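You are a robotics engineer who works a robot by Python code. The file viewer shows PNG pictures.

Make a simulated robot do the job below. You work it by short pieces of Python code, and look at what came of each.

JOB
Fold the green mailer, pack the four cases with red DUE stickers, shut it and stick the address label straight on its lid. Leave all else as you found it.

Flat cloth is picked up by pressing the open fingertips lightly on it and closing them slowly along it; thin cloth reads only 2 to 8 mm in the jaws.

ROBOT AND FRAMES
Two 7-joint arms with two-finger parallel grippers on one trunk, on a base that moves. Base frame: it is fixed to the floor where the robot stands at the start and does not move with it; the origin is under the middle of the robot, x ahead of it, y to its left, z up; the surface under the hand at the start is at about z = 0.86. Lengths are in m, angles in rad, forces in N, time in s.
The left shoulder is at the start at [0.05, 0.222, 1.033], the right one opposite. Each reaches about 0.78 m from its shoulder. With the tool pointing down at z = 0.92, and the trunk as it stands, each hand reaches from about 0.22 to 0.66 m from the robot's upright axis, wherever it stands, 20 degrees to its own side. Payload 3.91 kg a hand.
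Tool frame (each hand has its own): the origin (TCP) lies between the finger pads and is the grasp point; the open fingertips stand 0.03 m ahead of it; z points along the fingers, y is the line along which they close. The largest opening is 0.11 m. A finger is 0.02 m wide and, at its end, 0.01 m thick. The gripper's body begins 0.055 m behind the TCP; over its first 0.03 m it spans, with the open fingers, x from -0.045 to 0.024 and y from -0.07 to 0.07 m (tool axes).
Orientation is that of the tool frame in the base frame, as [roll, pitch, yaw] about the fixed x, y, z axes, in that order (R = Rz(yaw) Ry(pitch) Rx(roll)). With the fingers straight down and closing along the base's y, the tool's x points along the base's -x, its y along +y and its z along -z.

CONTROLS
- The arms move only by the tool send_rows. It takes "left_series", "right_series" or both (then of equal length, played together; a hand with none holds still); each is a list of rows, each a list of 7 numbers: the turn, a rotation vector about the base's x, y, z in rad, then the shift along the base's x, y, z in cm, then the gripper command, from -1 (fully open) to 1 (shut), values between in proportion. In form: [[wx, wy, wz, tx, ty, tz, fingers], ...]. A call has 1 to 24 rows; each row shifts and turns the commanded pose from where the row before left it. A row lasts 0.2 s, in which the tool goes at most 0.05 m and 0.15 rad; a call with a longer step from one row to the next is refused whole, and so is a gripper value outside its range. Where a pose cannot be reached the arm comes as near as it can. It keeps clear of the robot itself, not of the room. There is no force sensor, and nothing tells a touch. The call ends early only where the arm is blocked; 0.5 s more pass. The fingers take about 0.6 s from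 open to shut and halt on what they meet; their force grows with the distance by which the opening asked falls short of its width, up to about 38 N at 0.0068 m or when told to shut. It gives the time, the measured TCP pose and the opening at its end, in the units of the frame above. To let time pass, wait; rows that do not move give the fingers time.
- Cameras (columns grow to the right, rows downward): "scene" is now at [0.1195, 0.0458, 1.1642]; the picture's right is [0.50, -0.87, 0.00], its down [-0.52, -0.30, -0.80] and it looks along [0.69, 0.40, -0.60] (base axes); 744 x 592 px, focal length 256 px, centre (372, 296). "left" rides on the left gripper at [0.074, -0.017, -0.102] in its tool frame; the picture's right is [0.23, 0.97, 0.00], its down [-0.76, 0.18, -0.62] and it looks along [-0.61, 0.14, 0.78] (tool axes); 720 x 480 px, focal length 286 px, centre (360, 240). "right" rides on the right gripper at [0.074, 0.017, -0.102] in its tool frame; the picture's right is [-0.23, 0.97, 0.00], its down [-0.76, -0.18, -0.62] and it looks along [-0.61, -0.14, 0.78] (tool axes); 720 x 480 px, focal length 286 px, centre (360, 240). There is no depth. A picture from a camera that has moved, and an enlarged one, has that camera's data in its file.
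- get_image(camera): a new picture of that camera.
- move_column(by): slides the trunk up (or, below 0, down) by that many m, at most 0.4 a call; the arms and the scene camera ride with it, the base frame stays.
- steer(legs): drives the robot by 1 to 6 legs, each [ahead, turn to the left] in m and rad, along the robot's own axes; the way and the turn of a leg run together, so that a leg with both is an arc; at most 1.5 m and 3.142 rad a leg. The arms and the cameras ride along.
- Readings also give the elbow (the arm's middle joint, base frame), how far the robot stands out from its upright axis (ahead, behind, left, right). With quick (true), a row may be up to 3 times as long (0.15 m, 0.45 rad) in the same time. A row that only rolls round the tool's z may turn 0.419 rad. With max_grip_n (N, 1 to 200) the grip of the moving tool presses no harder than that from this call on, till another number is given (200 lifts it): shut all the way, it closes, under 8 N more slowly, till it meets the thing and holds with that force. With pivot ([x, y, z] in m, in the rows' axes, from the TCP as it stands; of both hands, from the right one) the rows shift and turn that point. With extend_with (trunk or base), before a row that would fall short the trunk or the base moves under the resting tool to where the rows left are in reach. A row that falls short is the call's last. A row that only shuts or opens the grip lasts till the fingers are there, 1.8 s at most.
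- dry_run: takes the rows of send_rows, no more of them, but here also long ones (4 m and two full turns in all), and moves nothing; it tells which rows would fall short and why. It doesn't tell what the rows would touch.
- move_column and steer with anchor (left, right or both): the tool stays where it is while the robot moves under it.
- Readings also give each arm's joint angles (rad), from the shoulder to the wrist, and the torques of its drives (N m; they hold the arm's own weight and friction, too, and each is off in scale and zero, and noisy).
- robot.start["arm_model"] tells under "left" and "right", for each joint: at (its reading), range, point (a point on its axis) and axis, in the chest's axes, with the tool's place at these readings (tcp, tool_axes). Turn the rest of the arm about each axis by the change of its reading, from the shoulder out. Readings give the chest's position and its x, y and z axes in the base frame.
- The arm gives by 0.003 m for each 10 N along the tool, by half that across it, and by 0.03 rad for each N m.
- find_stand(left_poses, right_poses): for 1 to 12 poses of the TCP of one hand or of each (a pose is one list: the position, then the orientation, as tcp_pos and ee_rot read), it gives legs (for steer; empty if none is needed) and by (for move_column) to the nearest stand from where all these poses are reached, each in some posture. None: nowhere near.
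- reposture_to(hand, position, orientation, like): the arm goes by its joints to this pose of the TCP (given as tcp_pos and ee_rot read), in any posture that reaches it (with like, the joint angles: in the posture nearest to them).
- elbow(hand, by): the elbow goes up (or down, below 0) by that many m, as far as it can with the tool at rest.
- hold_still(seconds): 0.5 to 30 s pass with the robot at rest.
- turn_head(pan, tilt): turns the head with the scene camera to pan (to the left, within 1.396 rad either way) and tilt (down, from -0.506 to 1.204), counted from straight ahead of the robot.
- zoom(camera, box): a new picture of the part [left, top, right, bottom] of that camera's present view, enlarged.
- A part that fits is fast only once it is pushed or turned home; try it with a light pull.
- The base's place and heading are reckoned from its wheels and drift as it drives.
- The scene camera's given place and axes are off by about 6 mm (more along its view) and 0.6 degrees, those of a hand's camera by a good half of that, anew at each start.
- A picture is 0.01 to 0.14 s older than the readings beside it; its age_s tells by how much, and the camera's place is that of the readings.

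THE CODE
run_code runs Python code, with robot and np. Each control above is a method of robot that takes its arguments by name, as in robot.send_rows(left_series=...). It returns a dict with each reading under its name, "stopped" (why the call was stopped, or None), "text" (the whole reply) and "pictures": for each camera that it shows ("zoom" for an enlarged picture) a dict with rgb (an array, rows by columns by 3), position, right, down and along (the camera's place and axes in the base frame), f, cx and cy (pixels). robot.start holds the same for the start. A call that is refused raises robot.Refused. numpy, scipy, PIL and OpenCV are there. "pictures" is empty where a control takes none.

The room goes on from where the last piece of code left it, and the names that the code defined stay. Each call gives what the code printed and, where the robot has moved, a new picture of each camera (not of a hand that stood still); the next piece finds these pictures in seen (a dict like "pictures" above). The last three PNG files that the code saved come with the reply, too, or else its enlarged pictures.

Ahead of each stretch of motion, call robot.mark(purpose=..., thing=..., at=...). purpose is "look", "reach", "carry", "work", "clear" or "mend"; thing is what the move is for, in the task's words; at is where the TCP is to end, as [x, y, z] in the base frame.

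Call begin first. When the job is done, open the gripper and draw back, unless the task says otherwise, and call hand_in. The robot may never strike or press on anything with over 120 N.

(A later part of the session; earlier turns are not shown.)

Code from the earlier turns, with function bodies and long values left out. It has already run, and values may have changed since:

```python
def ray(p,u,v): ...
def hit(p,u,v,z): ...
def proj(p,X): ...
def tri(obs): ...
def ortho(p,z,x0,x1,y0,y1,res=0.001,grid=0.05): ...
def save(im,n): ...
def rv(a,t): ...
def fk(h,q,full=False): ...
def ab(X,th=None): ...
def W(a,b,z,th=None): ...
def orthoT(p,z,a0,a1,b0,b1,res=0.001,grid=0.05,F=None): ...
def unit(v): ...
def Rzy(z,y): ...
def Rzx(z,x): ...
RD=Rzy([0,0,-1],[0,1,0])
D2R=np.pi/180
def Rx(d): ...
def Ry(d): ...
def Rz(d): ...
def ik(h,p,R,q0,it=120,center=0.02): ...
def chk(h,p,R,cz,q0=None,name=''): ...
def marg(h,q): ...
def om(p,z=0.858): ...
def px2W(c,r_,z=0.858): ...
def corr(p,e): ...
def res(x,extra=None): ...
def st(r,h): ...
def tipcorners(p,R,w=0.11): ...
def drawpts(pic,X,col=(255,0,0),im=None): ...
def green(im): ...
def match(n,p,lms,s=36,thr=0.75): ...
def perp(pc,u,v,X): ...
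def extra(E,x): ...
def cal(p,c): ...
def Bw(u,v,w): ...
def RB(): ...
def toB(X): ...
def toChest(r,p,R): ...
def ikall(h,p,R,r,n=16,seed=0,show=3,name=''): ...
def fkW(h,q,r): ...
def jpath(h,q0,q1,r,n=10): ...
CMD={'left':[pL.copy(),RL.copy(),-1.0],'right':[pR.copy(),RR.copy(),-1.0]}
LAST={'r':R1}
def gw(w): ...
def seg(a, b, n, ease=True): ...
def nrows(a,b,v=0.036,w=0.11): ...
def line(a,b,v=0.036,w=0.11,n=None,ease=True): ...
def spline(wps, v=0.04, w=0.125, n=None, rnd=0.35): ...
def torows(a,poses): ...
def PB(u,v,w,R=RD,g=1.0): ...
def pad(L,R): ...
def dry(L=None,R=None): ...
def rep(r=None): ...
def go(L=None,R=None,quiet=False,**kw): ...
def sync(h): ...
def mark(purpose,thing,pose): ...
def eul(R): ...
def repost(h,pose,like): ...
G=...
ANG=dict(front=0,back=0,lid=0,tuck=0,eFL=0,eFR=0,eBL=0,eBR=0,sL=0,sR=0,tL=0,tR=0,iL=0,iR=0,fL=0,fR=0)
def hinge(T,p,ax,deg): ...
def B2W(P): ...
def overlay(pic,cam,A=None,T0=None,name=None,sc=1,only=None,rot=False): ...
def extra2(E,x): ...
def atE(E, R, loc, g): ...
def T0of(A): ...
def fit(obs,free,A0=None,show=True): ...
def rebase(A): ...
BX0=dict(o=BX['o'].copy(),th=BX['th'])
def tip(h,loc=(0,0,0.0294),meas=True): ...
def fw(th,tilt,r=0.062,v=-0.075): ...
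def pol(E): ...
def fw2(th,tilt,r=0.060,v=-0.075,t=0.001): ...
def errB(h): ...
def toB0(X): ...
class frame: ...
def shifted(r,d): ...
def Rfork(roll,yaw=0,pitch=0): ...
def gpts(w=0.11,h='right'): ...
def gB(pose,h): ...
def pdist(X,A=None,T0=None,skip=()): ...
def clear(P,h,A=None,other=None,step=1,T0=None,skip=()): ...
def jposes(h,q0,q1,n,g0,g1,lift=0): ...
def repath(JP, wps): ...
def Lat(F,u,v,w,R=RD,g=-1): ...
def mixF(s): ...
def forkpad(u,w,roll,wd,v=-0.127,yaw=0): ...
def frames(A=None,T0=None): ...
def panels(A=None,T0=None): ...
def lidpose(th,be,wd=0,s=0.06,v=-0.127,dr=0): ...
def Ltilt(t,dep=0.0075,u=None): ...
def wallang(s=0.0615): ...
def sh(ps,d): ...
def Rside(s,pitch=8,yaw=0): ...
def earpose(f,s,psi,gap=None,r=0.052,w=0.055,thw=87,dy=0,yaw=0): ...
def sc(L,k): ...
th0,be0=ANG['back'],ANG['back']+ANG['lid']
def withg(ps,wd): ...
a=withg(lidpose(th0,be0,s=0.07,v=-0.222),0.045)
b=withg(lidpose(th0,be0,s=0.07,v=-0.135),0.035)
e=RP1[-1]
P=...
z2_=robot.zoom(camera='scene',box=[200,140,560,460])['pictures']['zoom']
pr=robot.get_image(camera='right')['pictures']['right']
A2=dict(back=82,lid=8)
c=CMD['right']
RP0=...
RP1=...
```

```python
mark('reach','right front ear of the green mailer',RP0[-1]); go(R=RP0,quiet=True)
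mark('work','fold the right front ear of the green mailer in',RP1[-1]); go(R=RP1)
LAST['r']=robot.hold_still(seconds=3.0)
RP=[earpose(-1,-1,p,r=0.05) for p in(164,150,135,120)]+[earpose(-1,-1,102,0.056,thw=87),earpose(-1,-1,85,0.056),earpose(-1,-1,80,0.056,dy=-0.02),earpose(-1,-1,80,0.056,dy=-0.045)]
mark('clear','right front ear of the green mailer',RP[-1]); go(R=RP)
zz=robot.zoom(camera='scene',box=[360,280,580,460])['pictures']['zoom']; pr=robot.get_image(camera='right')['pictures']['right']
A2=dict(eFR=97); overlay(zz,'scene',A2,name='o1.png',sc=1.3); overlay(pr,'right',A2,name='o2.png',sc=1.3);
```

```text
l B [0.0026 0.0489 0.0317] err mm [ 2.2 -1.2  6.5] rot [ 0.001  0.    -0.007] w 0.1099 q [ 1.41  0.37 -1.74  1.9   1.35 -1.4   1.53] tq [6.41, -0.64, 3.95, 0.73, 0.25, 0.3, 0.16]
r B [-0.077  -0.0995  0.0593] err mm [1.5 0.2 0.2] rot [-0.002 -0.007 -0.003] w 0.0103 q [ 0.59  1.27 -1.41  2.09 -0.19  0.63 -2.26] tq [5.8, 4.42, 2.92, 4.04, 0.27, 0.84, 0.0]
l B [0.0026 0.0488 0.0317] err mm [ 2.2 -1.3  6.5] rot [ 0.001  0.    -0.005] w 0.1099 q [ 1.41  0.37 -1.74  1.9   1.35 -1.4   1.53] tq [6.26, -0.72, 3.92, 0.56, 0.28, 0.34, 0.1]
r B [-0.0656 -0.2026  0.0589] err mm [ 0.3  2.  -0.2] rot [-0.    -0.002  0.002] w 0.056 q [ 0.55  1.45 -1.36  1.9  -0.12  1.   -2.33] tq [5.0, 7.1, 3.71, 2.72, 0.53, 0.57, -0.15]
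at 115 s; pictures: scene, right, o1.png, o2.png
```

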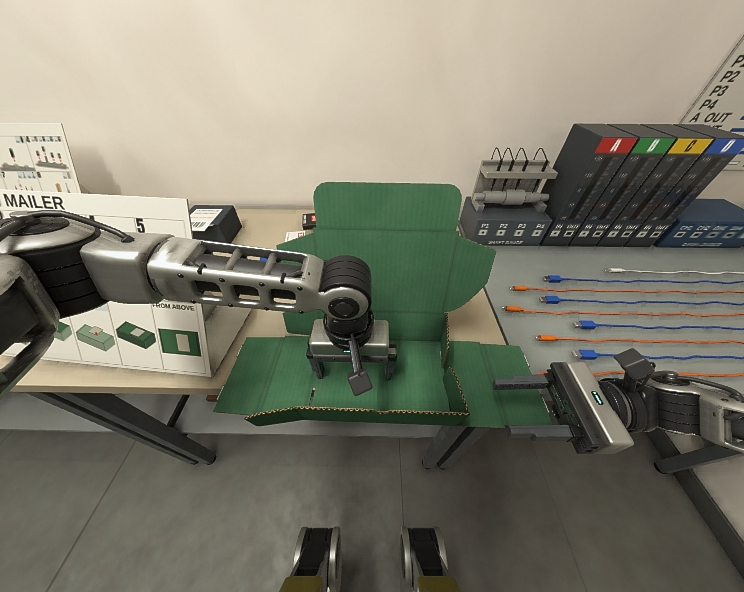

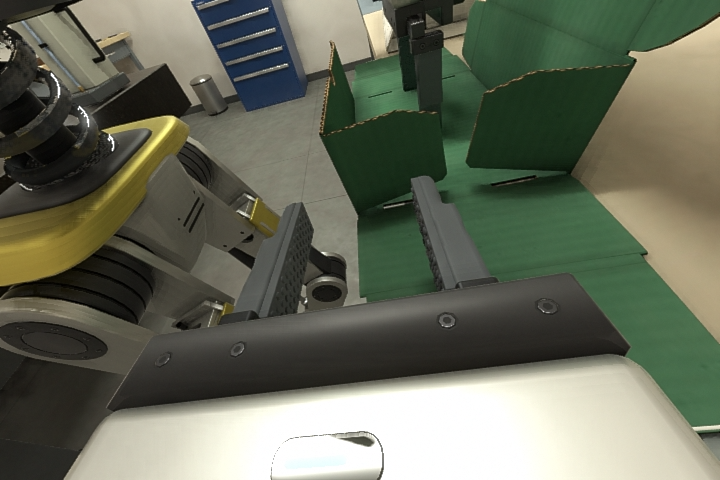

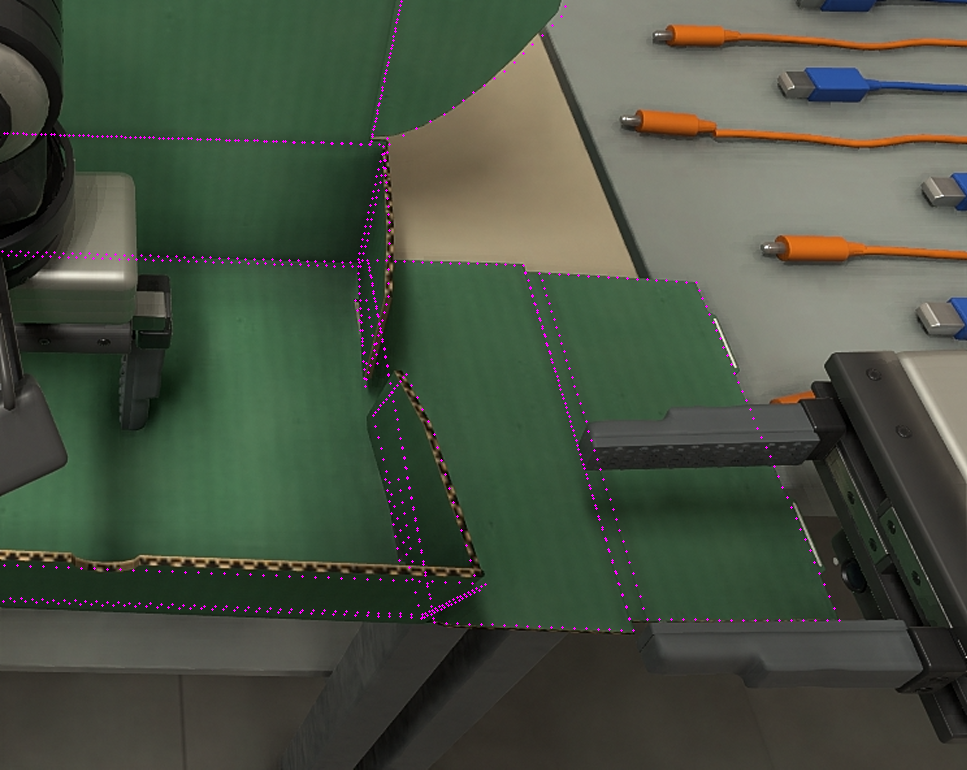

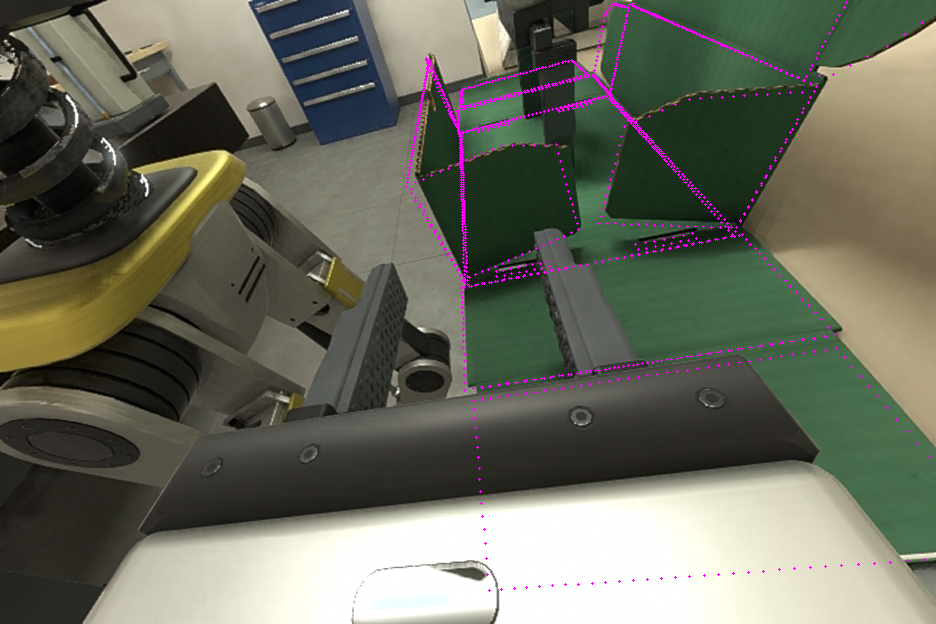

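```python
ANG.update(eFR=97,front=82)
def chain(sig,phi,r):
    # (o outward, w) of the point r along the inner wall's mid-plane, its outer normal, and alpha
    a1,a2,a3=np.radians([sig,sig+phi/2,sig+phi]); e=lambda a:np.array([np.cos(a),np.sin(a)])
    return np.array([0,0.0015])+G['sH']*e(a1)+G['strip']*e(a2)+r*e(a3),np.array([np.sin(a3),-np.cos(a3)]),sig+phi
def Rlat(s,rho): return Rx(-s*rho)@RD   # pointing down and inward, camera toward the robot
def sidepose(s,u,sig,phi,r,rho,gap,straddle=False,extra=0):
    Q,n,al=chain(sig,phi,r); Q=Q+0.0015*n
    k=np.interp(al,[165-rho,190-rho],[0.008,0])  # back corner -> pad corner of the leading finger
    if straddle: gap=(-Q[0]+0.0015+extra)/np.cos(rho*D2R)
    return atE([u,s*(G['sv']+Q[0]),Q[1]],Rlat(s,rho),(0,-s*(gap/2+k),0.0294),gw(gap))
def track(h,P,r=None,q=None,step=1):
    r=r or LAST['r']; q=np.array(r[h+'_joint angles']) if q is None else q
    for i,ps in enumerate(P):
        q,ep,er=ik(h,*toChest(r,ps[0],ps[1]),q,it=40,center=0.02)
        if i%step==0 or i==len(P)-1 or ep>0.002: print(i,np.round(q,2),'m %.2f'%marg(h,q),'e %.3f %.2f'%(ep,er))
    return q
s_=-1
def shov(o,w,u=-0.058,rho=30,gap=0.0): return atE([u,s_*(G['sv']+o),w],Rlat(s_,rho),(0,-s_*(gap/2+0.008),0.0294),gw(gap))
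c=CMD['right']
RP0=spline([c,PB(-0.065,-0.27,0.085,Rzx([0,0.8,-0.6],[-0.7,0.4,0.55]),gw(0.02)),shov(0.172,0.025),shov(0.166,-0.008)],v=0.04,rnd=0.3)+[shov(0.152,-0.012),shov(0.143,-0.011)]
LIFT=[(-0.058,3,0,0.062,30,0),(-0.058,12,0,0.062,30,0),(-0.056,24,1,0.061,30,0),(-0.05,37,3,0.06,30,0.005),(-0.043,50,7,0.06,29,0.015),(-0.036,62,13,0.06,28,0.03),(-0.029,73,22,0.06,26,0.045),(-0.023,82,34,0.06,24,0.06),(-0.018,88,48,0.06,21,0.074),(-0.015,90,62,0.06,19,0.078),(-0.015,90,76,0.06,17,0.076)]
RP1=[sidepose(s_,*a) for a in LIFT]+[sidepose(s_,-0.015,90,88,0.06,15,0,True,0.001)]
DOWN=[(100,0.059,14),(114,0.057,13),(128,0.055,11),(142,0.053,8),(154,0.051,5),(164,0.05,2),(172,0.05,0)]
RP2=[sidepose(s_,-0.015,90,ph,r_,rho,0,True) for ph,r_,rho in DOWN]
track('right',RP0+RP1+RP2,step=3); print(len(RP0))
clear(RP0,'right',step=2); clear(RP1[-3:]+RP2,'right',dict(sR=90,tR=45,iR=45),other=[CMD['left']],skip=('sR','tR','iR'))
dry(R=RP0+RP1+RP2)
```

```text
0 [ 0.48  1.47 -1.26  1.9  -0.17  1.01 -2.34] m 0.61 e 0.000 0.00
3 [ 0.42  1.56 -1.11  1.95 -0.34  0.99 -2.42] m 0.56 e 0.000 0.00
6 [ 0.55  1.68 -1.16  2.03 -0.5   0.95 -2.56] m 0.44 e 0.000 0.00
9 [ 0.81  1.72 -1.33  2.06 -0.74  0.96 -2.68] m 0.33 e 0.000 0.00
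12 [ 0.94  1.7  -1.41  2.07 -0.97  0.99 -2.83] m 0.17 e 0.000 0.00
15 [ 0.94  1.7  -1.43  2.09 -1.18  0.94 -2.98] m 0.03 e 0.000 0.00
18 [ 0.78  1.61 -1.37  2.1  -1.28  0.83 -2.88] m 0.12 e 0.000 0.00
21 [ 0.88  1.69 -1.24  2.23 -1.22  0.99 -2.75] m 0.25 e 0.000 0.00
24 [ 1.02  1.49 -1.05  2.32 -1.29  1.22 -2.34] m 0.19 e 0.000 0.00
27 [ 1.21  1.1  -1.21  2.31 -1.54  1.36 -1.93] m 0.21 e 0.000 0.00
30 [ 1.35  0.91 -1.48  2.26 -1.68  1.34 -1.77] m 0.25 e 0.000 0.00
33 [ 1.33  0.88 -1.57  2.23 -1.77  1.33 -1.75] m 0.28 e 0.000 0.00
36 [ 1.41  0.8  -1.69  2.2  -1.8   1.41 -1.68] m 0.31 e 0.000 0.00
37 [ 1.43  0.78 -1.72  2.19 -1.8   1.43 -1.66] m 0.32 e 0.000 0.00
19
0 [-0.066 -0.211  0.062] minw 0.026 (0.025, 'iR', array([-0.083, -0.274,  0.026])) 
2 [-0.066 -0.225  0.067] minw 0.036 (0.037, 'iR', array([-0.074, -0.292,  0.036])) 
4 [-0.065 -0.241  0.073] minw 0.043 (0.042, 'iR', array([-0.087, -0.223,  0.043])) 
6 [-0.065 -0.258  0.08 ] minw 0.047 (0.044, 'iR', array([-0.078, -0.244,  0.047])) 
8 [-0.064 -0.274  0.082] minw 0.048 (0.045, 'iR', array([-0.069, -0.264,  0.048])) 
10 [-0.062 -0.287  0.071] minw 0.037 (0.034, 'iR', array([-0.062, -0.28 ,  0.037])) 
12 [-0.061 -0.3    0.06 ] minw 0.028 (0.031, 'iR', array([-0.055, -0.293,  0.028])) 
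14 [-0.059 -0.312  0.051] minw 0.020 (0.031, 'iR', array([-0.048, -0.288,  0.031])) 
16 [-0.058 -0.311  0.013] minw -0.016 (0.016, 'iR', array([-0.048, -0.289, -0.007])) 
18 [-0.058 -0.288  0.01 ] minw -0.019 (0.01, 'iR', array([-0.048, -0.266, -0.01 ])) 
0 [-0.015 -0.12   0.123] minw 0.079 (0.034, 'eFR', array([-0.025, -0.147,  0.082])) hand 0.041
1 [-0.015 -0.109  0.112] minw 0.070 (0.023, 'eFR', array([-0.025, -0.136,  0.073])) hand 0.028
2 [-0.015 -0.1    0.102] minw 0.063 (0.012, 'eFR', array([-0.025, -0.126,  0.065])) hand 0.026
3 [-0.015 -0.1    0.09 ] minw 0.052 (0.011, 'eFR', array([-0.025, -0.125,  0.054])) hand 0.025
4 [-0.015 -0.102  0.078] minw 0.040 (0.011, 'eFR', array([-0.025, -0.125,  0.042])) hand 0.031
5 [-0.015 -0.105  0.069] minw 0.033 (0.01, 'eFR', array([-0.025, -0.125,  0.035])) hand 0.032
6 [-0.015 -0.108  0.062] minw 0.029 (0.01, 'eFR', array([-0.025, -0.125,  0.03 ])) hand 0.034
7 [-0.015 -0.112  0.059] minw 0.027 (0.01, 'eFR', array([-0.025, -0.125,  0.028])) hand 0.032
8 [-0.015 -0.114  0.057] minw 0.027 (0.008, 'eFR', array([-0.005, -0.102,  0.028])) hand 0.028
9 [-0.015 -0.117  0.055] minw 0.026 (0.002, 'eFR', array([-0.005, -0.109,  0.026])) hand 0.025
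every row is in reach
at 115 s; pictures: scene
```

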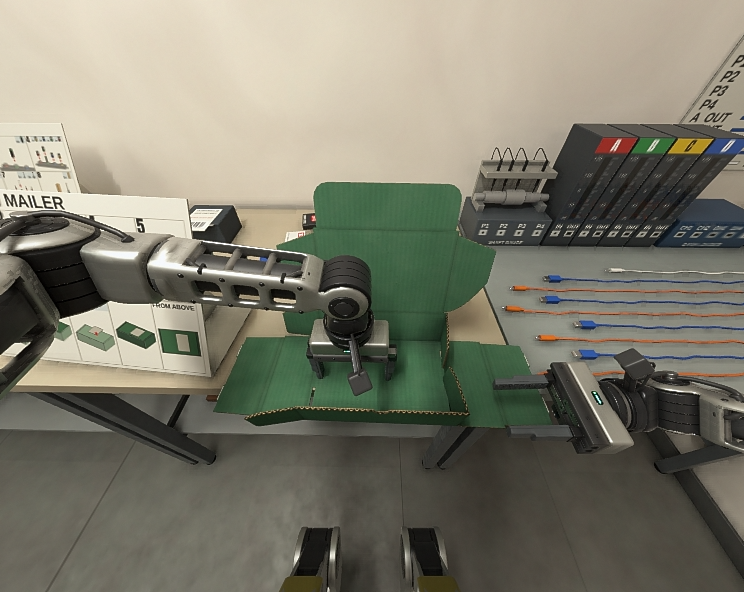

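```python
def B0w(u,v,w=0): return BX0['o']+rv([0,0,1],BX0['th'])@np.array([u,v,w])
print('table edge',toB(B0w(-0.138,-0.24)),toB(B0w(-0.129,0.25)))
def twist(ps,d,loc=(0,0,0.0294)):
    R=ps[1]@Rz(d); return [ps[0]+ps[1]@np.array(loc)-R@np.array(loc),R,ps[2]]
tw=-12
print((twist(shov(0.15,0),tw)[1][:,0])@RB())
RP0=spline([c,PB(-0.065,-0.27,0.085,Rzx([0,0.8,-0.6],[-0.6,0.48,0.64]),gw(0.02)),twist(shov(0.175,0.025),tw),twist(shov(0.168,-0.008),tw)],v=0.04,w=0.135,rnd=0.3)+[twist(shov(0.153,-0.012),tw),twist(shov(0.143,-0.011),tw)]
RP1=[twist(sidepose(s_,*a),tw*max(0,1-i/4)) for i,a in enumerate(LIFT[:9])]
print(len(RP0)); track('right',RP0+RP1,step=6); r=dry(R=RP0+RP1)
if 'every row' in r['text']:
    mark('reach','right side wall of the green mailer',RP0[-1]); go(R=RP0)
    mark('work','fold the right side wall of the green mailer up',RP1[-1]); go(R=RP1)
    zz=robot.zoom(camera='scene',box=[340,250,580,460])['pictures']['zoom']; pr=robot.get_image(camera='right')['pictures']['right']; pl=robot.get_image(camera='left')['pictures']['left']
    A2=dict(sR=88,tR=24,iR=24); ON=['sR','tR','iR','eFR','eBR','base']; overlay(zz,'scene',A2,name='o1.png',sc=1.3,only=ON); overlay(pr,'right',A2,name='o2.png',sc=1.3,only=ON,rot=True);
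```

```text
table edge [-0.0221 -0.2418  0.    ] [-0.0311  0.2482  0.    ]
[-0.9781 -0.1801 -0.104 ]
20
0 [ 0.49  1.48 -1.26  1.91 -0.18  1.   -2.33] m 0.60 e 0.000 0.00
6 [ 0.62  1.73 -1.19  2.07 -0.58  0.92 -2.47] m 0.45 e 0.000 0.00
12 [ 0.94  1.7  -1.41  2.05 -0.97  1.01 -2.9 ] m 0.10 e 0.000 0.00
16 [ 2.27  1.85 -2.57  2.14 -1.42  1.22 -3.  ] m 0.00 e 0.010 0.04
17 [ 2.1   1.73 -2.57  2.12 -1.42  1.01 -3.  ] m 0.00 e 0.012 0.06
18 [ 2.05  1.67 -2.57  2.13 -1.4   0.93 -3.  ] m 0.00 e 0.008 0.04
19 [ 2.03  1.64 -2.57  2.13 -1.38  0.9  -3.  ] m 0.00 e 0.005 0.02
24 [ 1.32  1.59 -1.44  2.3  -1.25  1.15 -2.49] m 0.21 e 0.000 0.00
28 [ 1.32  1.11 -1.34  2.31 -1.52  1.3  -1.94] m 0.21 e 0.000 0.00
right hand would fall short: row 9, 10 (row 9: joint 3, 7 at its end (1 is at the shoulder); short by 0.034 m and 0.087 rad; another posture of the arm reaches the last pose; with extend_with the robot looks for a place from which the rows are in reach)
at 115 s; pictures: scene
```

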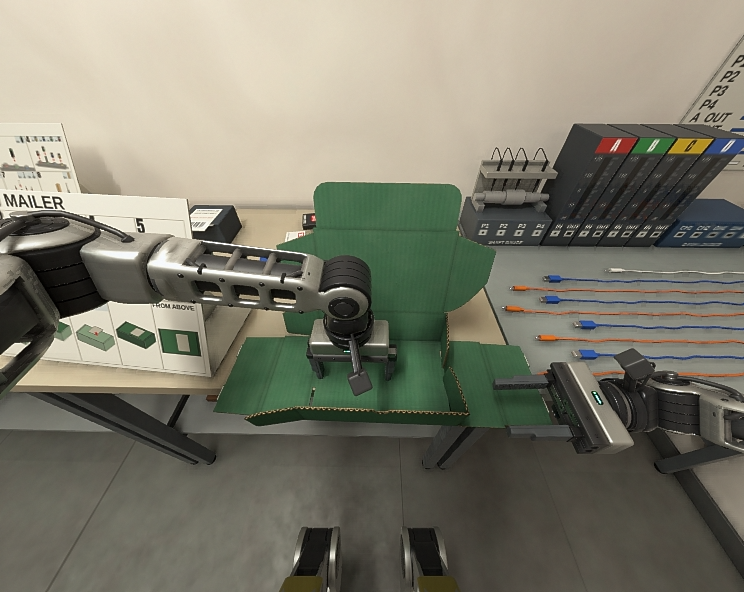

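```python
tw=20
RP0=spline([c,PB(-0.065,-0.27,0.085,Rzx([0,0.8,-0.6],[-0.55,0.5,0.67]),gw(0.02)),twist(shov(0.177,0.025),tw),twist(shov(0.171,-0.008),tw)],v=0.04,w=0.135,rnd=0.3)+[twist(shov(0.156,-0.013),tw),twist(shov(0.146,-0.012),tw)]
RP1=[twist(sidepose(s_,*a),tw*max(0,1-i/5)) for i,a in enumerate(LIFT[:9])]
print(len(RP0)); track('right',RP0+RP1,step=6); clear(RP0[-5:],'right'); r=dry(R=RP0+RP1)
if 'every row' in r['text']:
    mark('reach','right side wall of the green mailer',RP0[-1]); go(R=RP0)
    mark('work','fold the right side wall of the green mailer up',RP1[-1]); go(R=RP1)
    zz=robot.zoom(camera='scene',box=[340,250,580,460])['pictures']['zoom']; pr=robot.get_image(camera='right')['pictures']['right']; pl=robot.get_image(camera='left')['pictures']['left']
    A2=dict(sR=88,tR=24,iR=24); ON=['sR','tR','iR','eFR','eBR','base']; overlay(zz,'scene',A2,name='o1.png',sc=1.3,only=ON); overlay(pr,'right',A2,name='o2.png',sc=1.3,only=ON,rot=True);
```

```text
16
0 [ 0.49  1.48 -1.27  1.91 -0.18  1.   -2.33] m 0.60 e 0.000 0.00
6 [ 0.64  1.73 -1.2   2.07 -0.62  0.92 -2.42] m 0.45 e 0.000 0.00
12 [ 0.78  1.71 -1.29  2.08 -1.14  0.92 -2.66] m 0.34 e 0.000 0.00
18 [ 0.78  1.69 -1.15  2.23 -1.21  0.97 -2.55] m 0.28 e 0.000 0.00
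24 [ 1.17  1.09 -1.17  2.31 -1.55  1.38 -1.93] m 0.21 e 0.000 0.00
0 [-0.059 -0.315  0.052] minw 0.019 (0.033, 'iR', array([-0.046, -0.295,  0.03 ])) 
1 [-0.058 -0.32   0.041] minw 0.009 (0.027, 'iR', array([-0.064, -0.295,  0.021])) 
2 [-0.058 -0.316  0.013] minw -0.018 (0.018, 'iR', array([-0.064, -0.291, -0.006])) 
3 [-0.058 -0.301  0.008] minw -0.023 (0.011, 'iR', array([-0.064, -0.276, -0.011])) 
4 [-0.058 -0.291  0.009] minw -0.022 (0.009, 'iR', array([-0.043, -0.279,  0.01 ])) 
every row is in reach
l B [0.0026 0.0488 0.0317] err mm [ 2.2 -1.3  6.5] rot [ 0.001  0.    -0.005] w 0.1099 q [ 1.41  0.37 -1.74  1.9   1.35 -1.41  1.53] tq [6.04, -0.41, 4.59, 1.24, 0.17, 0.6, 0.05]
r B [-0.0567 -0.2913  0.0096] err mm [ 1.3 -0.2  0.1] rot [-0.006 -0.001 -0.002] w 0.0003 q [ 0.65  1.61 -1.23  2.1  -1.28  0.83 -2.53] tq [5.87, 4.59, 4.72, 3.6, 0.86, -0.38, -0.02]
l B [0.0027 0.0491 0.0317] err mm [ 2.2 -1.   6.5] rot [ 0.001 -0.002 -0.003] w 0.11 q [ 1.41  0.37 -1.74  1.9   1.35 -1.41  1.54] tq [5.83, -0.5, 4.37, 1.2, 0.35, 0.55, -0.03]
r B [-0.016  -0.1341  0.1359] err mm [ 2.  -0.1  1.3] rot [ 0.003 -0.002  0.002] w 0.0739 q [ 1.06  1.06 -1.04  2.3  -1.57  1.44 -1.93] tq [8.09, 2.26, 4.56, 0.68, -0.05, -0.38, -0.08]
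at 121 s; pictures: scene, right, o1.png, o2.png
```

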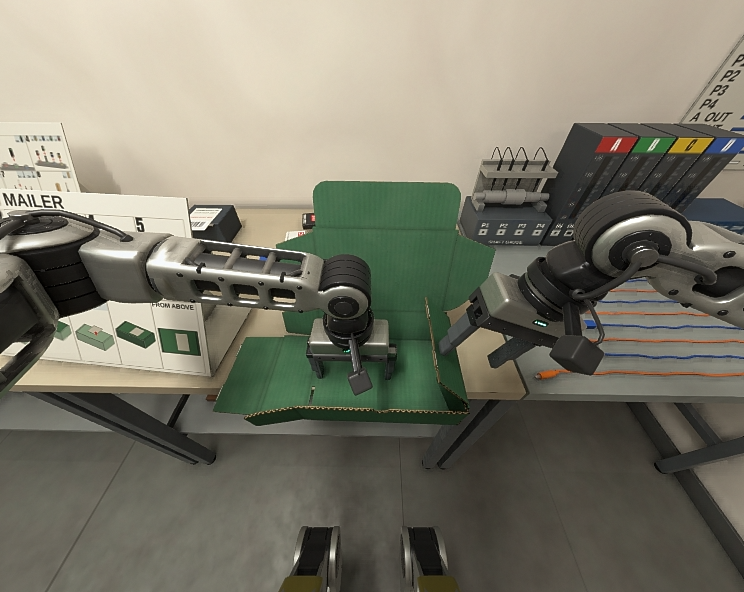

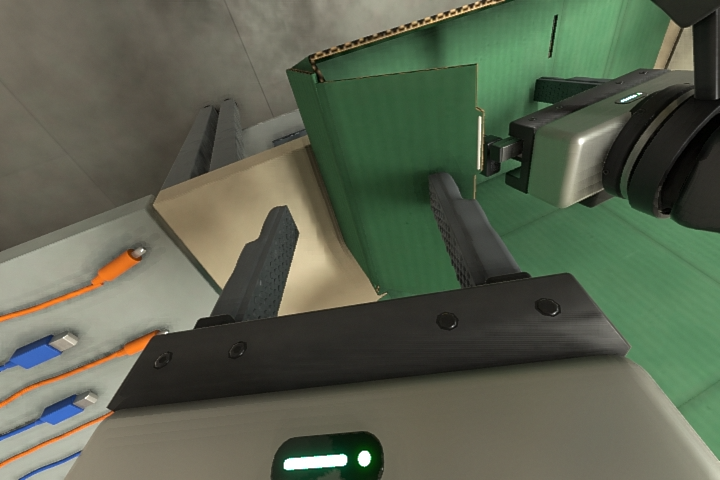

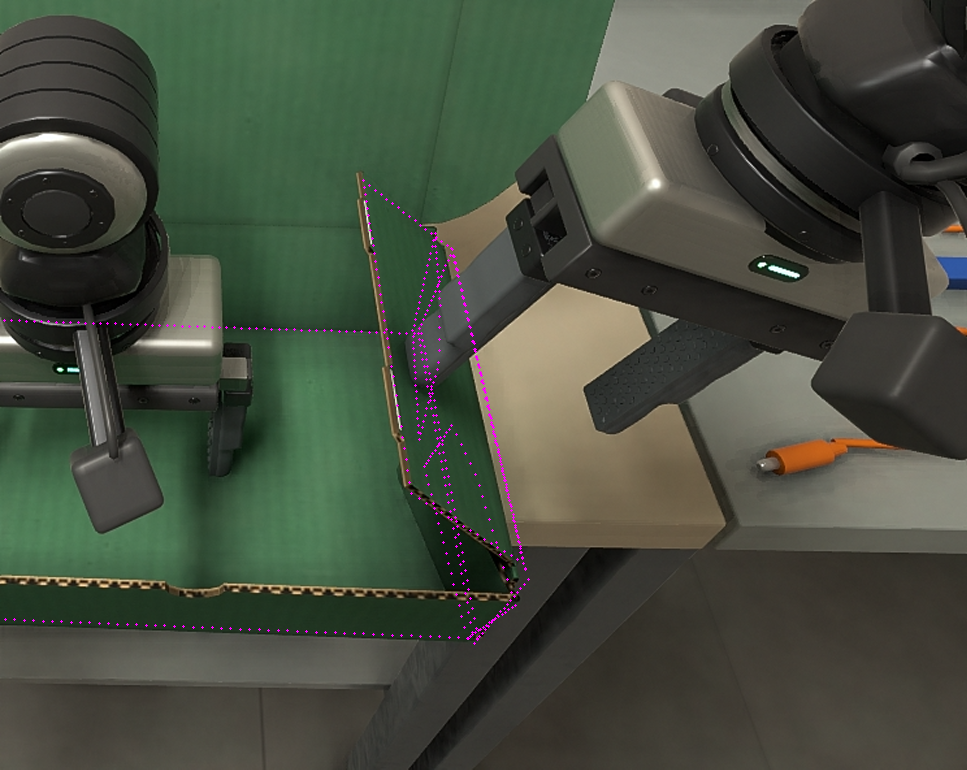

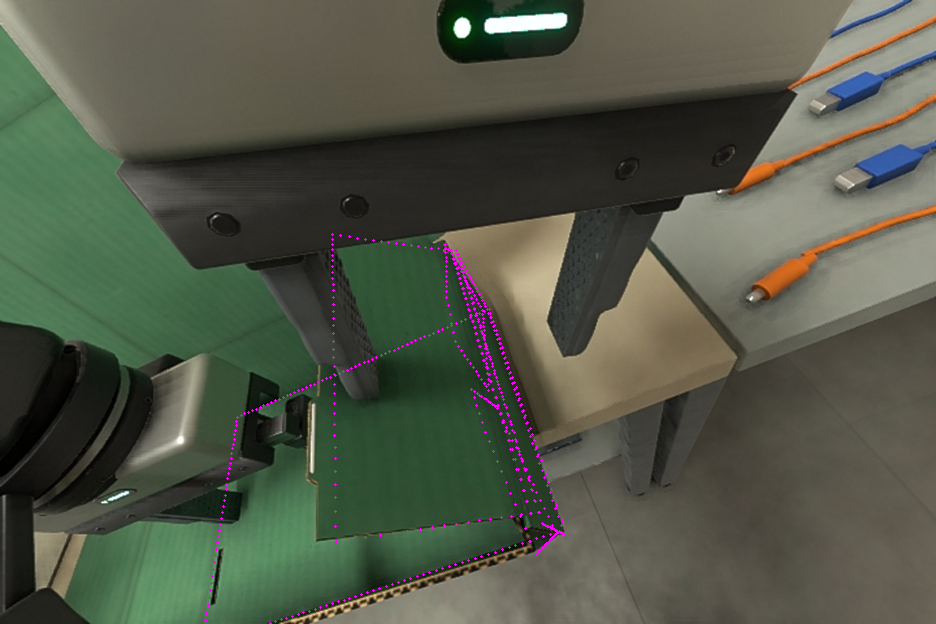

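```python
zr=robot.zoom(camera='right',box=[260,20,500,180])['pictures']['zoom']
z3_=robot.zoom(camera='scene',box=[400,340,510,430])['pictures']['zoom']
save(zr['rgb'],'o1.png'); save(z3_['rgb'],'o2.png'); save(pl['rgb'],'o3.png')
```

```text
at 121 s; pictures: o1.png, o2.png, o3.png
```

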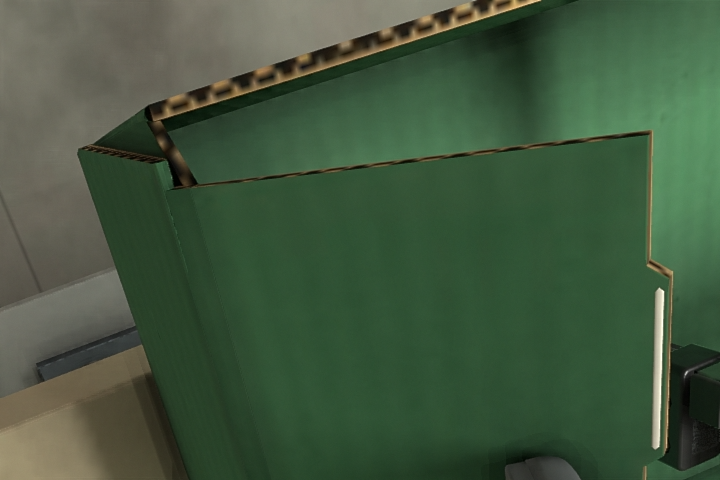

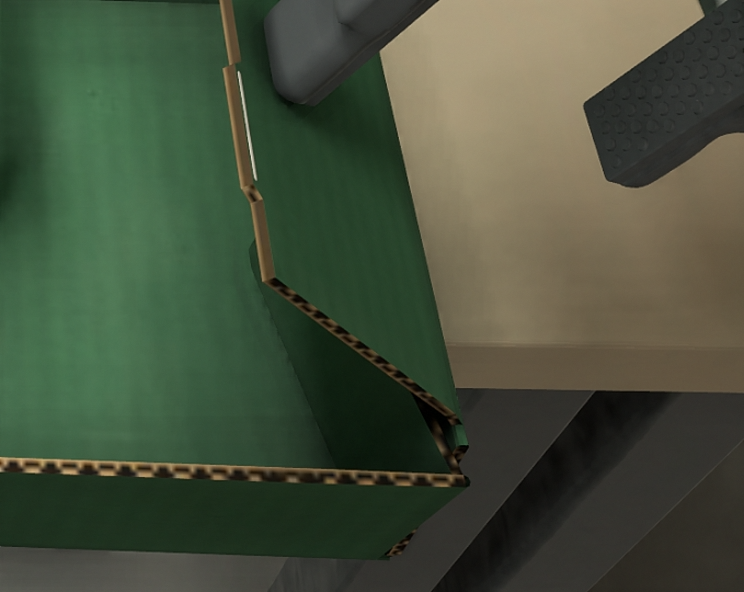

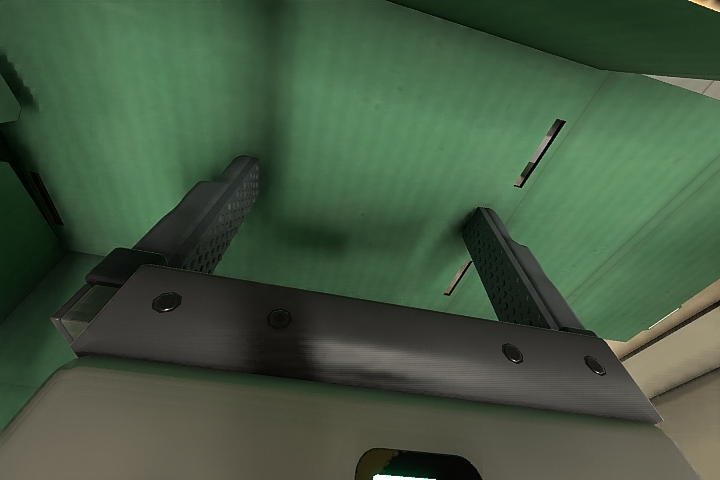

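```python
obs=[(zr,'right',[('iR',(-.0735,-.2745,0),(648,136)),('iR',(-.076,-.203,0),(197,187)),('sR',(-.08,-.1965,0),(165,163)),('sR',(-.08,-.1235,0),(79,152)),('front',(-.1525,-.12,0),(148,106))]),
(z3_,'scene',[('iR',(-.0735,-.2745,.0015),(268,281)),('sR',(-.08,-.1965,.0015),(463,449)),('front',(-.1525,-.12,.0015),(465,482)),('eFR',(-.0815,-.195,.003),(249,246))]),
(zz,'scene',sc([('iR',(.0735,-.2745,.0015),(359,174))],1.3)),
(pl,'left',[('base',(.058,-.117),(59,225)),('base',(-.058,.117),(561,121)),('base',(-.026,.117),(518,187)),('base',(.026,.117),(468,261)),('base',(.058,.117),(447,295)),('eFR',(-.0815,-.195,.003),(19,112))])]
A=fit(obs,['du','dv','yaw','sR','tR','iR','front','eFR'],dict(sR=92,tR=24,iR=24,eFR=105))
overlay(zr,'right',A,T0of(A),name='o1.png',only=ON+['front']); overlay(z3_,'scene',A,T0of(A),name='o2.png',only=ON+['front']); overlay(pl,'left',A,T0of(A),name='o3.png',sc=1.3,only=ON);
```

```text
{'du': 1.2, 'dv': 2.7, 'yaw': -0.2, 'sR': 91.2, 'tR': 53.6, 'iR': -15.6, 'front': 82.6, 'eFR': 104.4} res mm [1.  0.3 2.4 0.5 1.7 1.1 2.  2.  0.6 1.1 2.1 0.4 0.9 0.6 1.1 1.5]
at 121 s; pictures: o1.png, o2.png, o3.png
```

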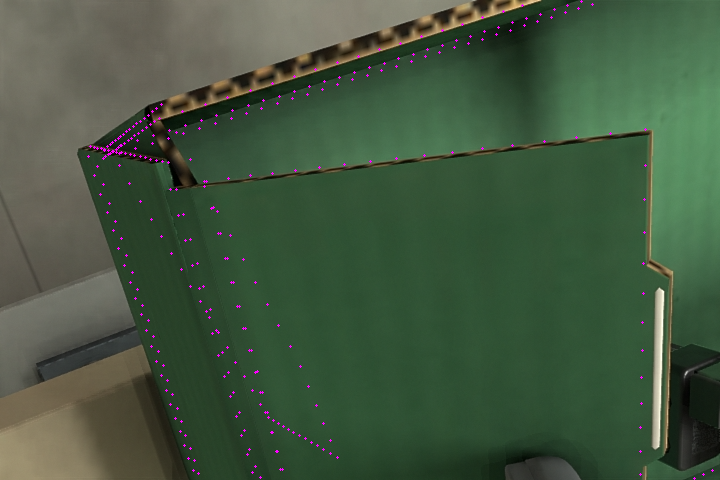

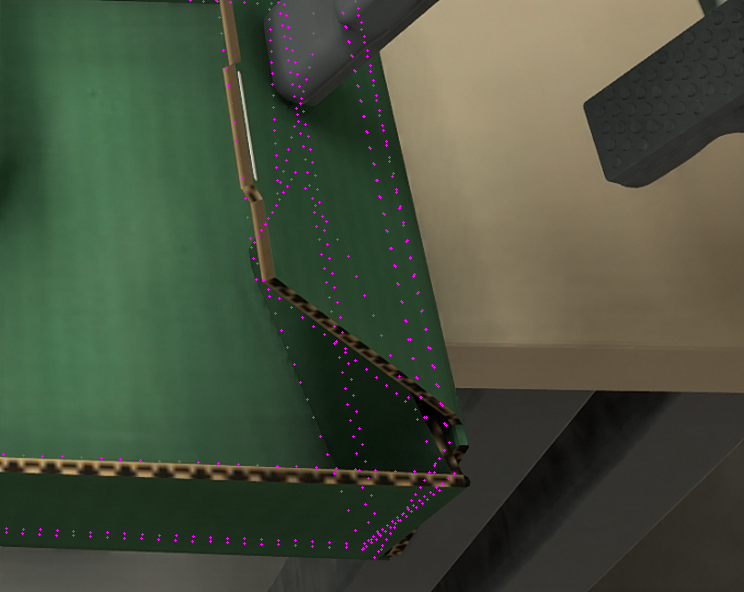

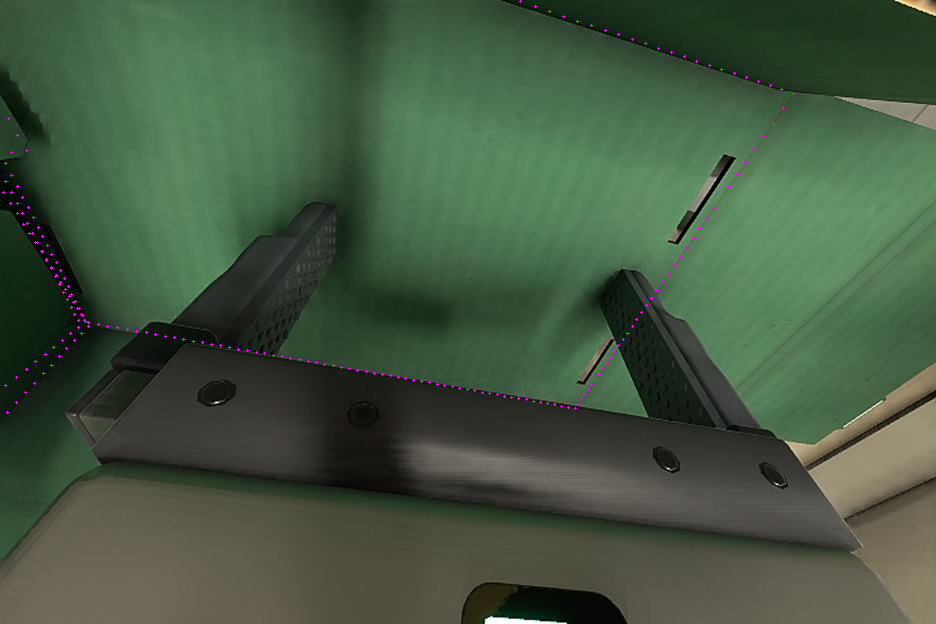

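```python
rebase(dict(du=1,dv=1.8,yaw=-0.2)); ANG.update(sR=90,eFR=100)
RP=[sidepose(s_,-0.015,89.5,52,0.06,20,0.078),sidepose(s_,-0.015,89.5,64,0.06,19,0.079),sidepose(s_,-0.015,89.5,77,0.06,17,0.077),sidepose(s_,-0.015,89.5,89,0.06,15,0,True,0.003)]
RP+=[sidepose(s_,-0.015,90,ph,r_,rho,0,True,e) for ph,r_,rho,e in((100,0.059,14,0.002),(112,0.057,13,0.0008),(124,0.056,12,0.0005))]
mark('work','roll the right inner wall down over the ears',RP[-1]); go(R=RP)
zz=robot.zoom(camera='scene',box=[370,280,530,440])['pictures']['zoom']; pr=robot.get_image(camera='right')['pictures']['right']; pl=robot.get_image(camera='left')['pictures']['left']
A2=dict(sR=90,tR=62,iR=62); overlay(zz,'scene',A2,name='o1.png',sc=1.3,only=ON); overlay(pr,'right',A2,name='o2.png',sc=1.3,only=ON,rot=True); overlay(pl,'left',A2,name='o3.png',sc=1.3,only=ON,rot=True);
```

```text
l B [0.0015 0.0473 0.0317] err mm [ 2.2 -1.   6.5] rot [ 0.001 -0.002 -0.003] w 0.1099 q [ 1.41  0.37 -1.74  1.9   1.35 -1.41  1.54] tq [5.91, -0.47, 4.19, 0.95, 0.27, 0.56, -0.03]
r B [-0.0128 -0.103   0.0717] err mm [2.2 1.1 1.3] rot [-0.007 -0.001 -0.002] w 0.0564 q [ 1.04  0.83 -1.23  2.22 -1.84  1.53 -1.79] tq [8.61, -0.41, 3.85, 1.7, 0.04, -0.85, -0.04]
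at 123 s; pictures: scene, right, o1.png, o2.png, o3.png
```

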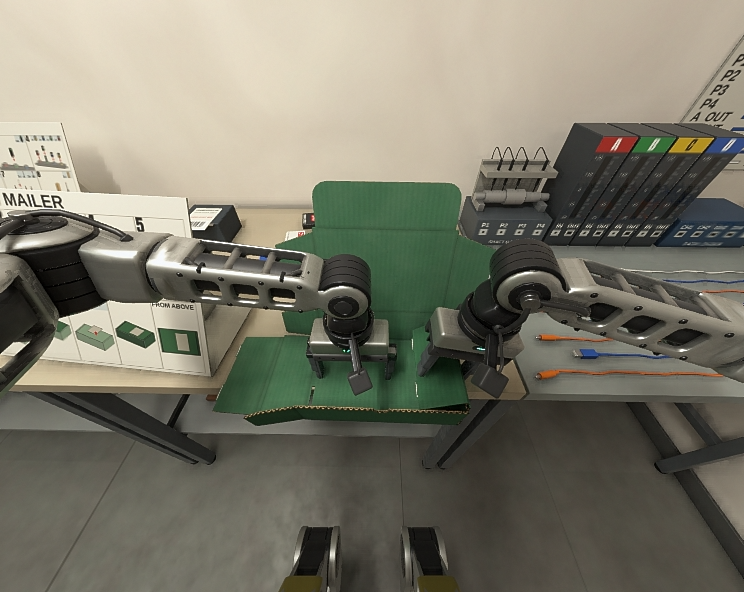

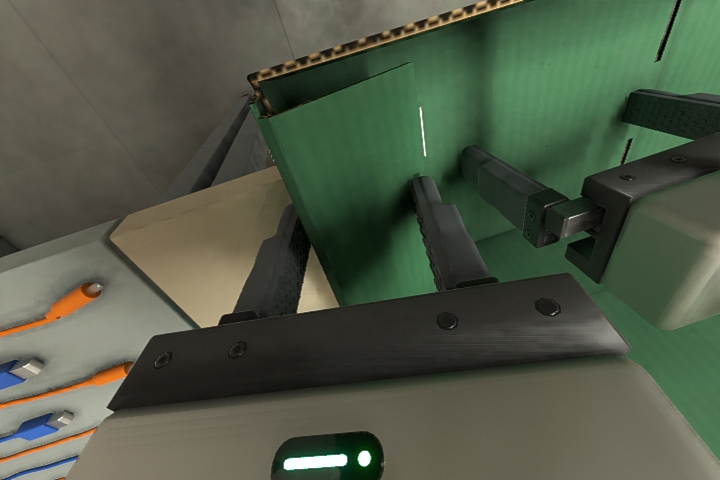

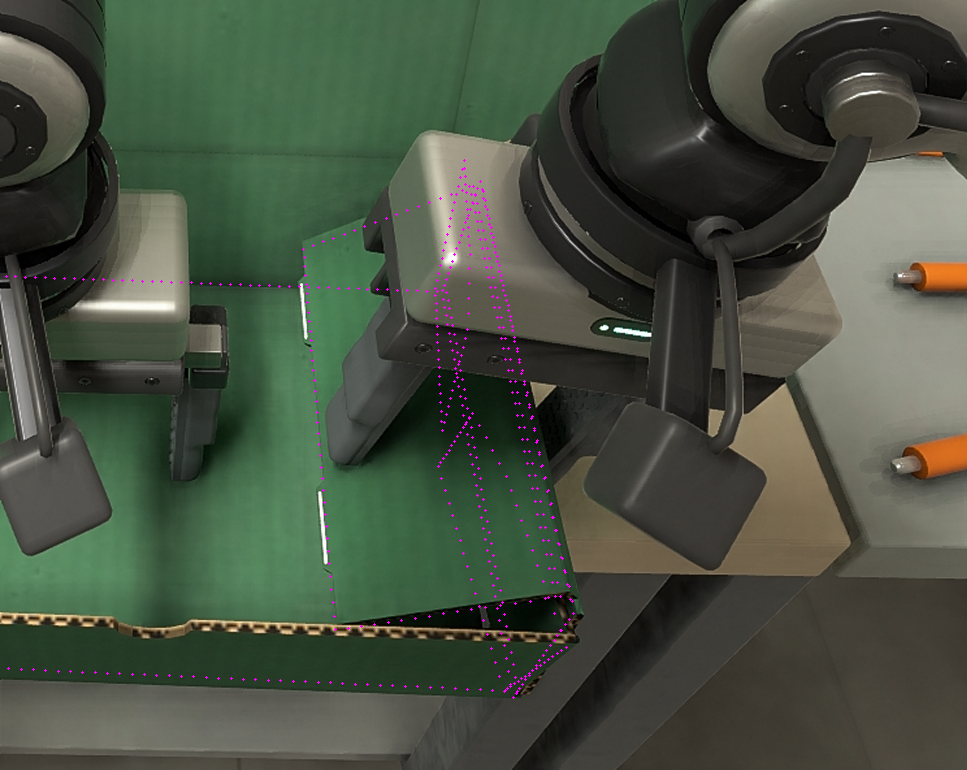

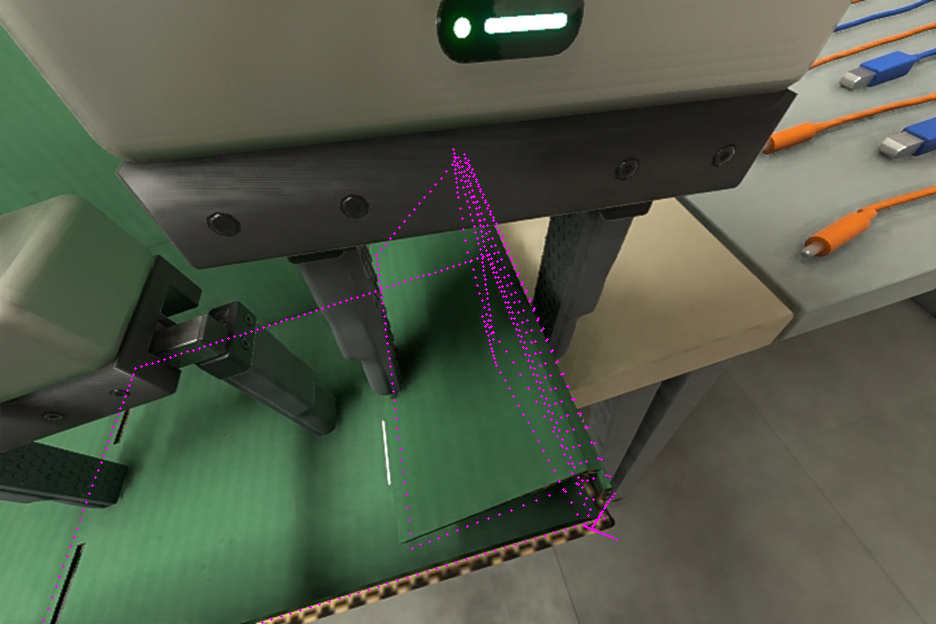

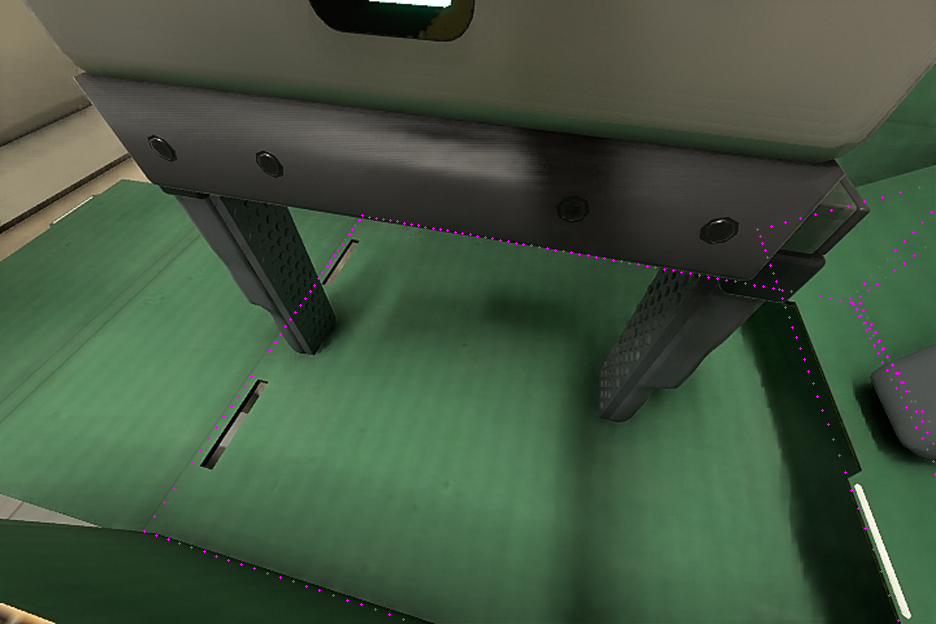

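```python
RP=[sidepose(s_,-0.016,90,ph,r_,rho,0,True,0.0) for ph,r_,rho in((135,0.055,10),(146,0.053,7),(156,0.052,4),(164,0.051,2),(170,0.05,0))]
go(R=RP)
zz=robot.zoom(camera='scene',box=[370,280,530,440])['pictures']['zoom']; pr=robot.get_image(camera='right')['pictures']['right']; pl=robot.get_image(camera='left')['pictures']['left']
A2=dict(sR=90,tR=85,iR=85); overlay(zz,'scene',A2,name='o1.png',sc=1.3,only=ON); overlay(pr,'right',A2,name='o2.png',sc=1.3,only=ON,rot=True); print(0.055*(1-RP[-1][2]))
```

```text
l B [0.0014 0.0476 0.0317] err mm [ 2.1 -0.8  6.5] rot [ 0.001 -0.004 -0.003] w 0.1096 q [ 1.41  0.37 -1.74  1.9   1.35 -1.41  1.54] tq [6.26, -0.04, 3.75, 1.59, 0.66, 0.22, 0.02]
r B [-0.0124 -0.1071  0.0668] err mm [ 3.6  8.8 11.3] rot [ 0.021 -0.014  0.002] w 0.0327 q [ 1.09  0.74 -1.3   2.2  -1.9   1.69 -1.72] tq [2.54, 5.42, -2.3, -0.74, 0.05, 2.09, -0.18]
0.01813488605046117
at 125 s; pictures: scene, right, o1.png, o2.png
```

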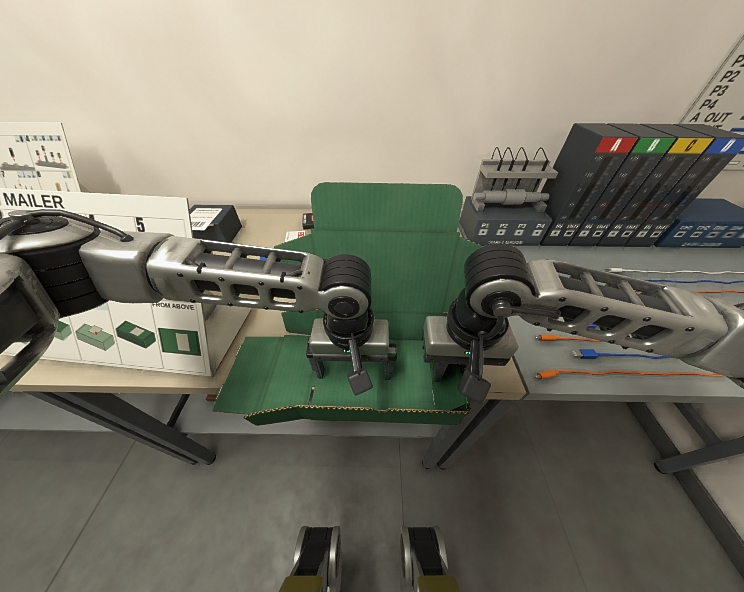

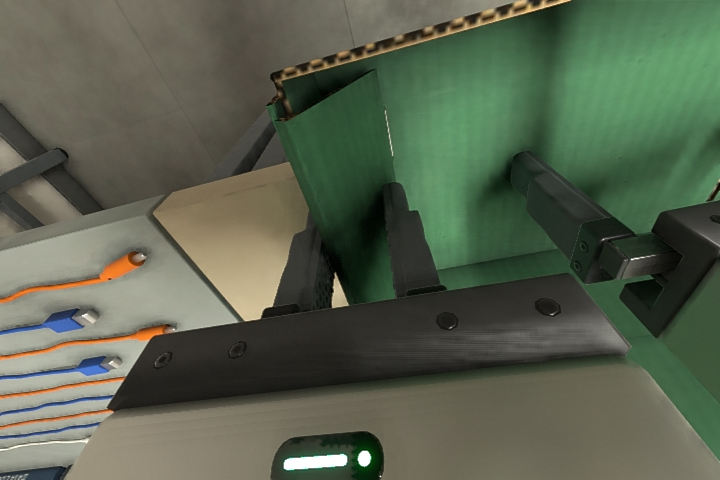

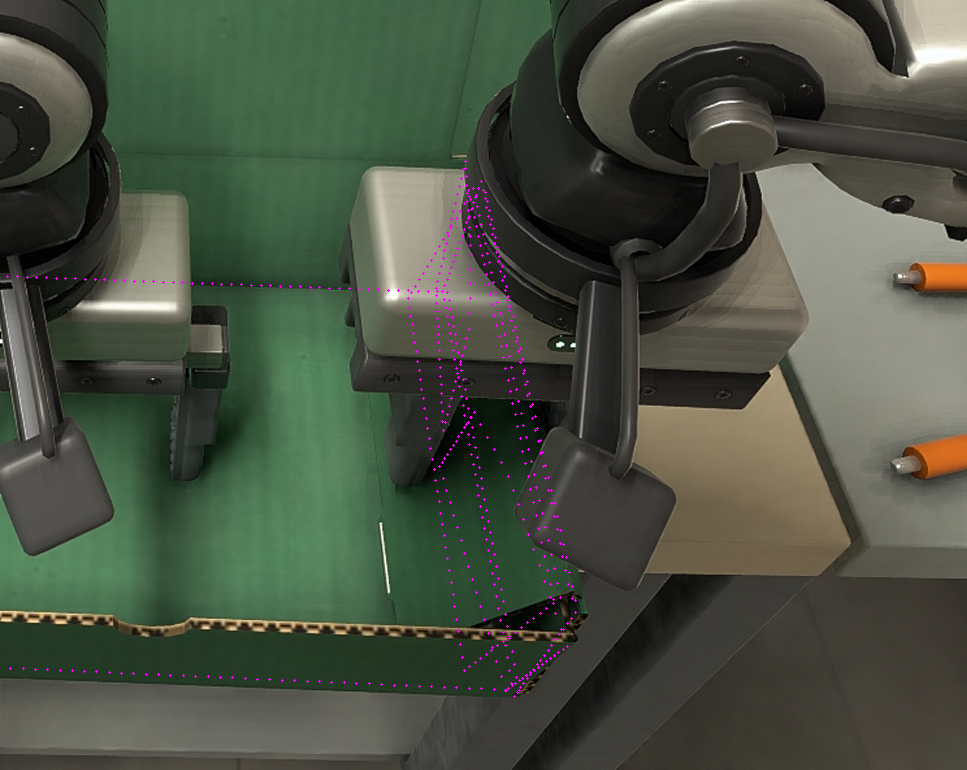

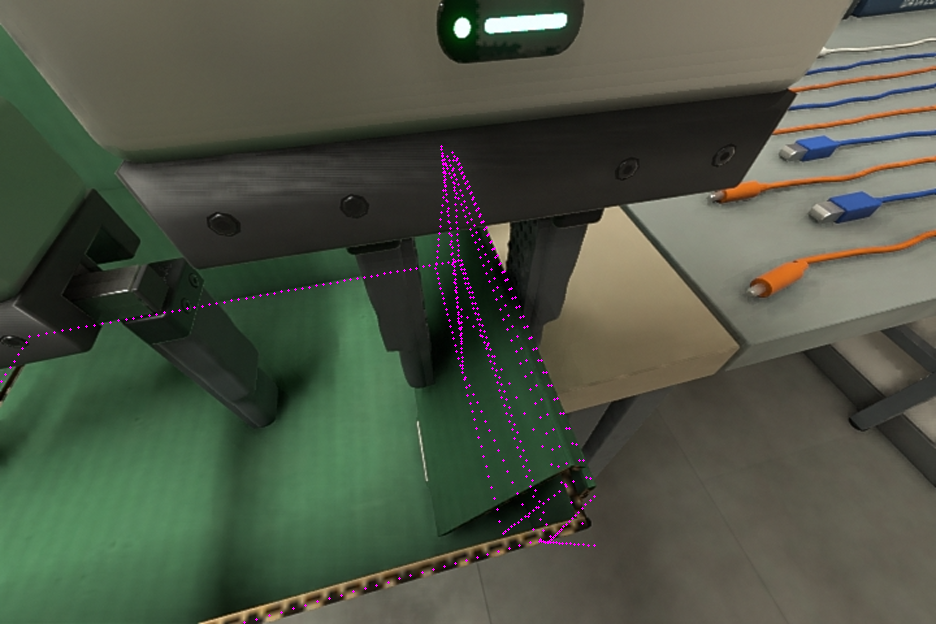

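```python
zr=robot.zoom(camera='right',box=[250,50,410,157])['pictures']['zoom']
z3_=robot.zoom(camera='scene',box=[415,365,485,425])['pictures']['zoom']
zl=robot.zoom(camera='left',box=[0,0,240,330])['pictures']['zoom']
save(np.ascontiguousarray(zr['rgb'][::-1,::-1]),'o1.png'); save(z3_['rgb'],'o2.png'); save(np.ascontiguousarray(pl['rgb'][::-1,::-1]),'o3.png')
```

```text
at 127 s; pictures: o1.png, o2.png, o3.png
```

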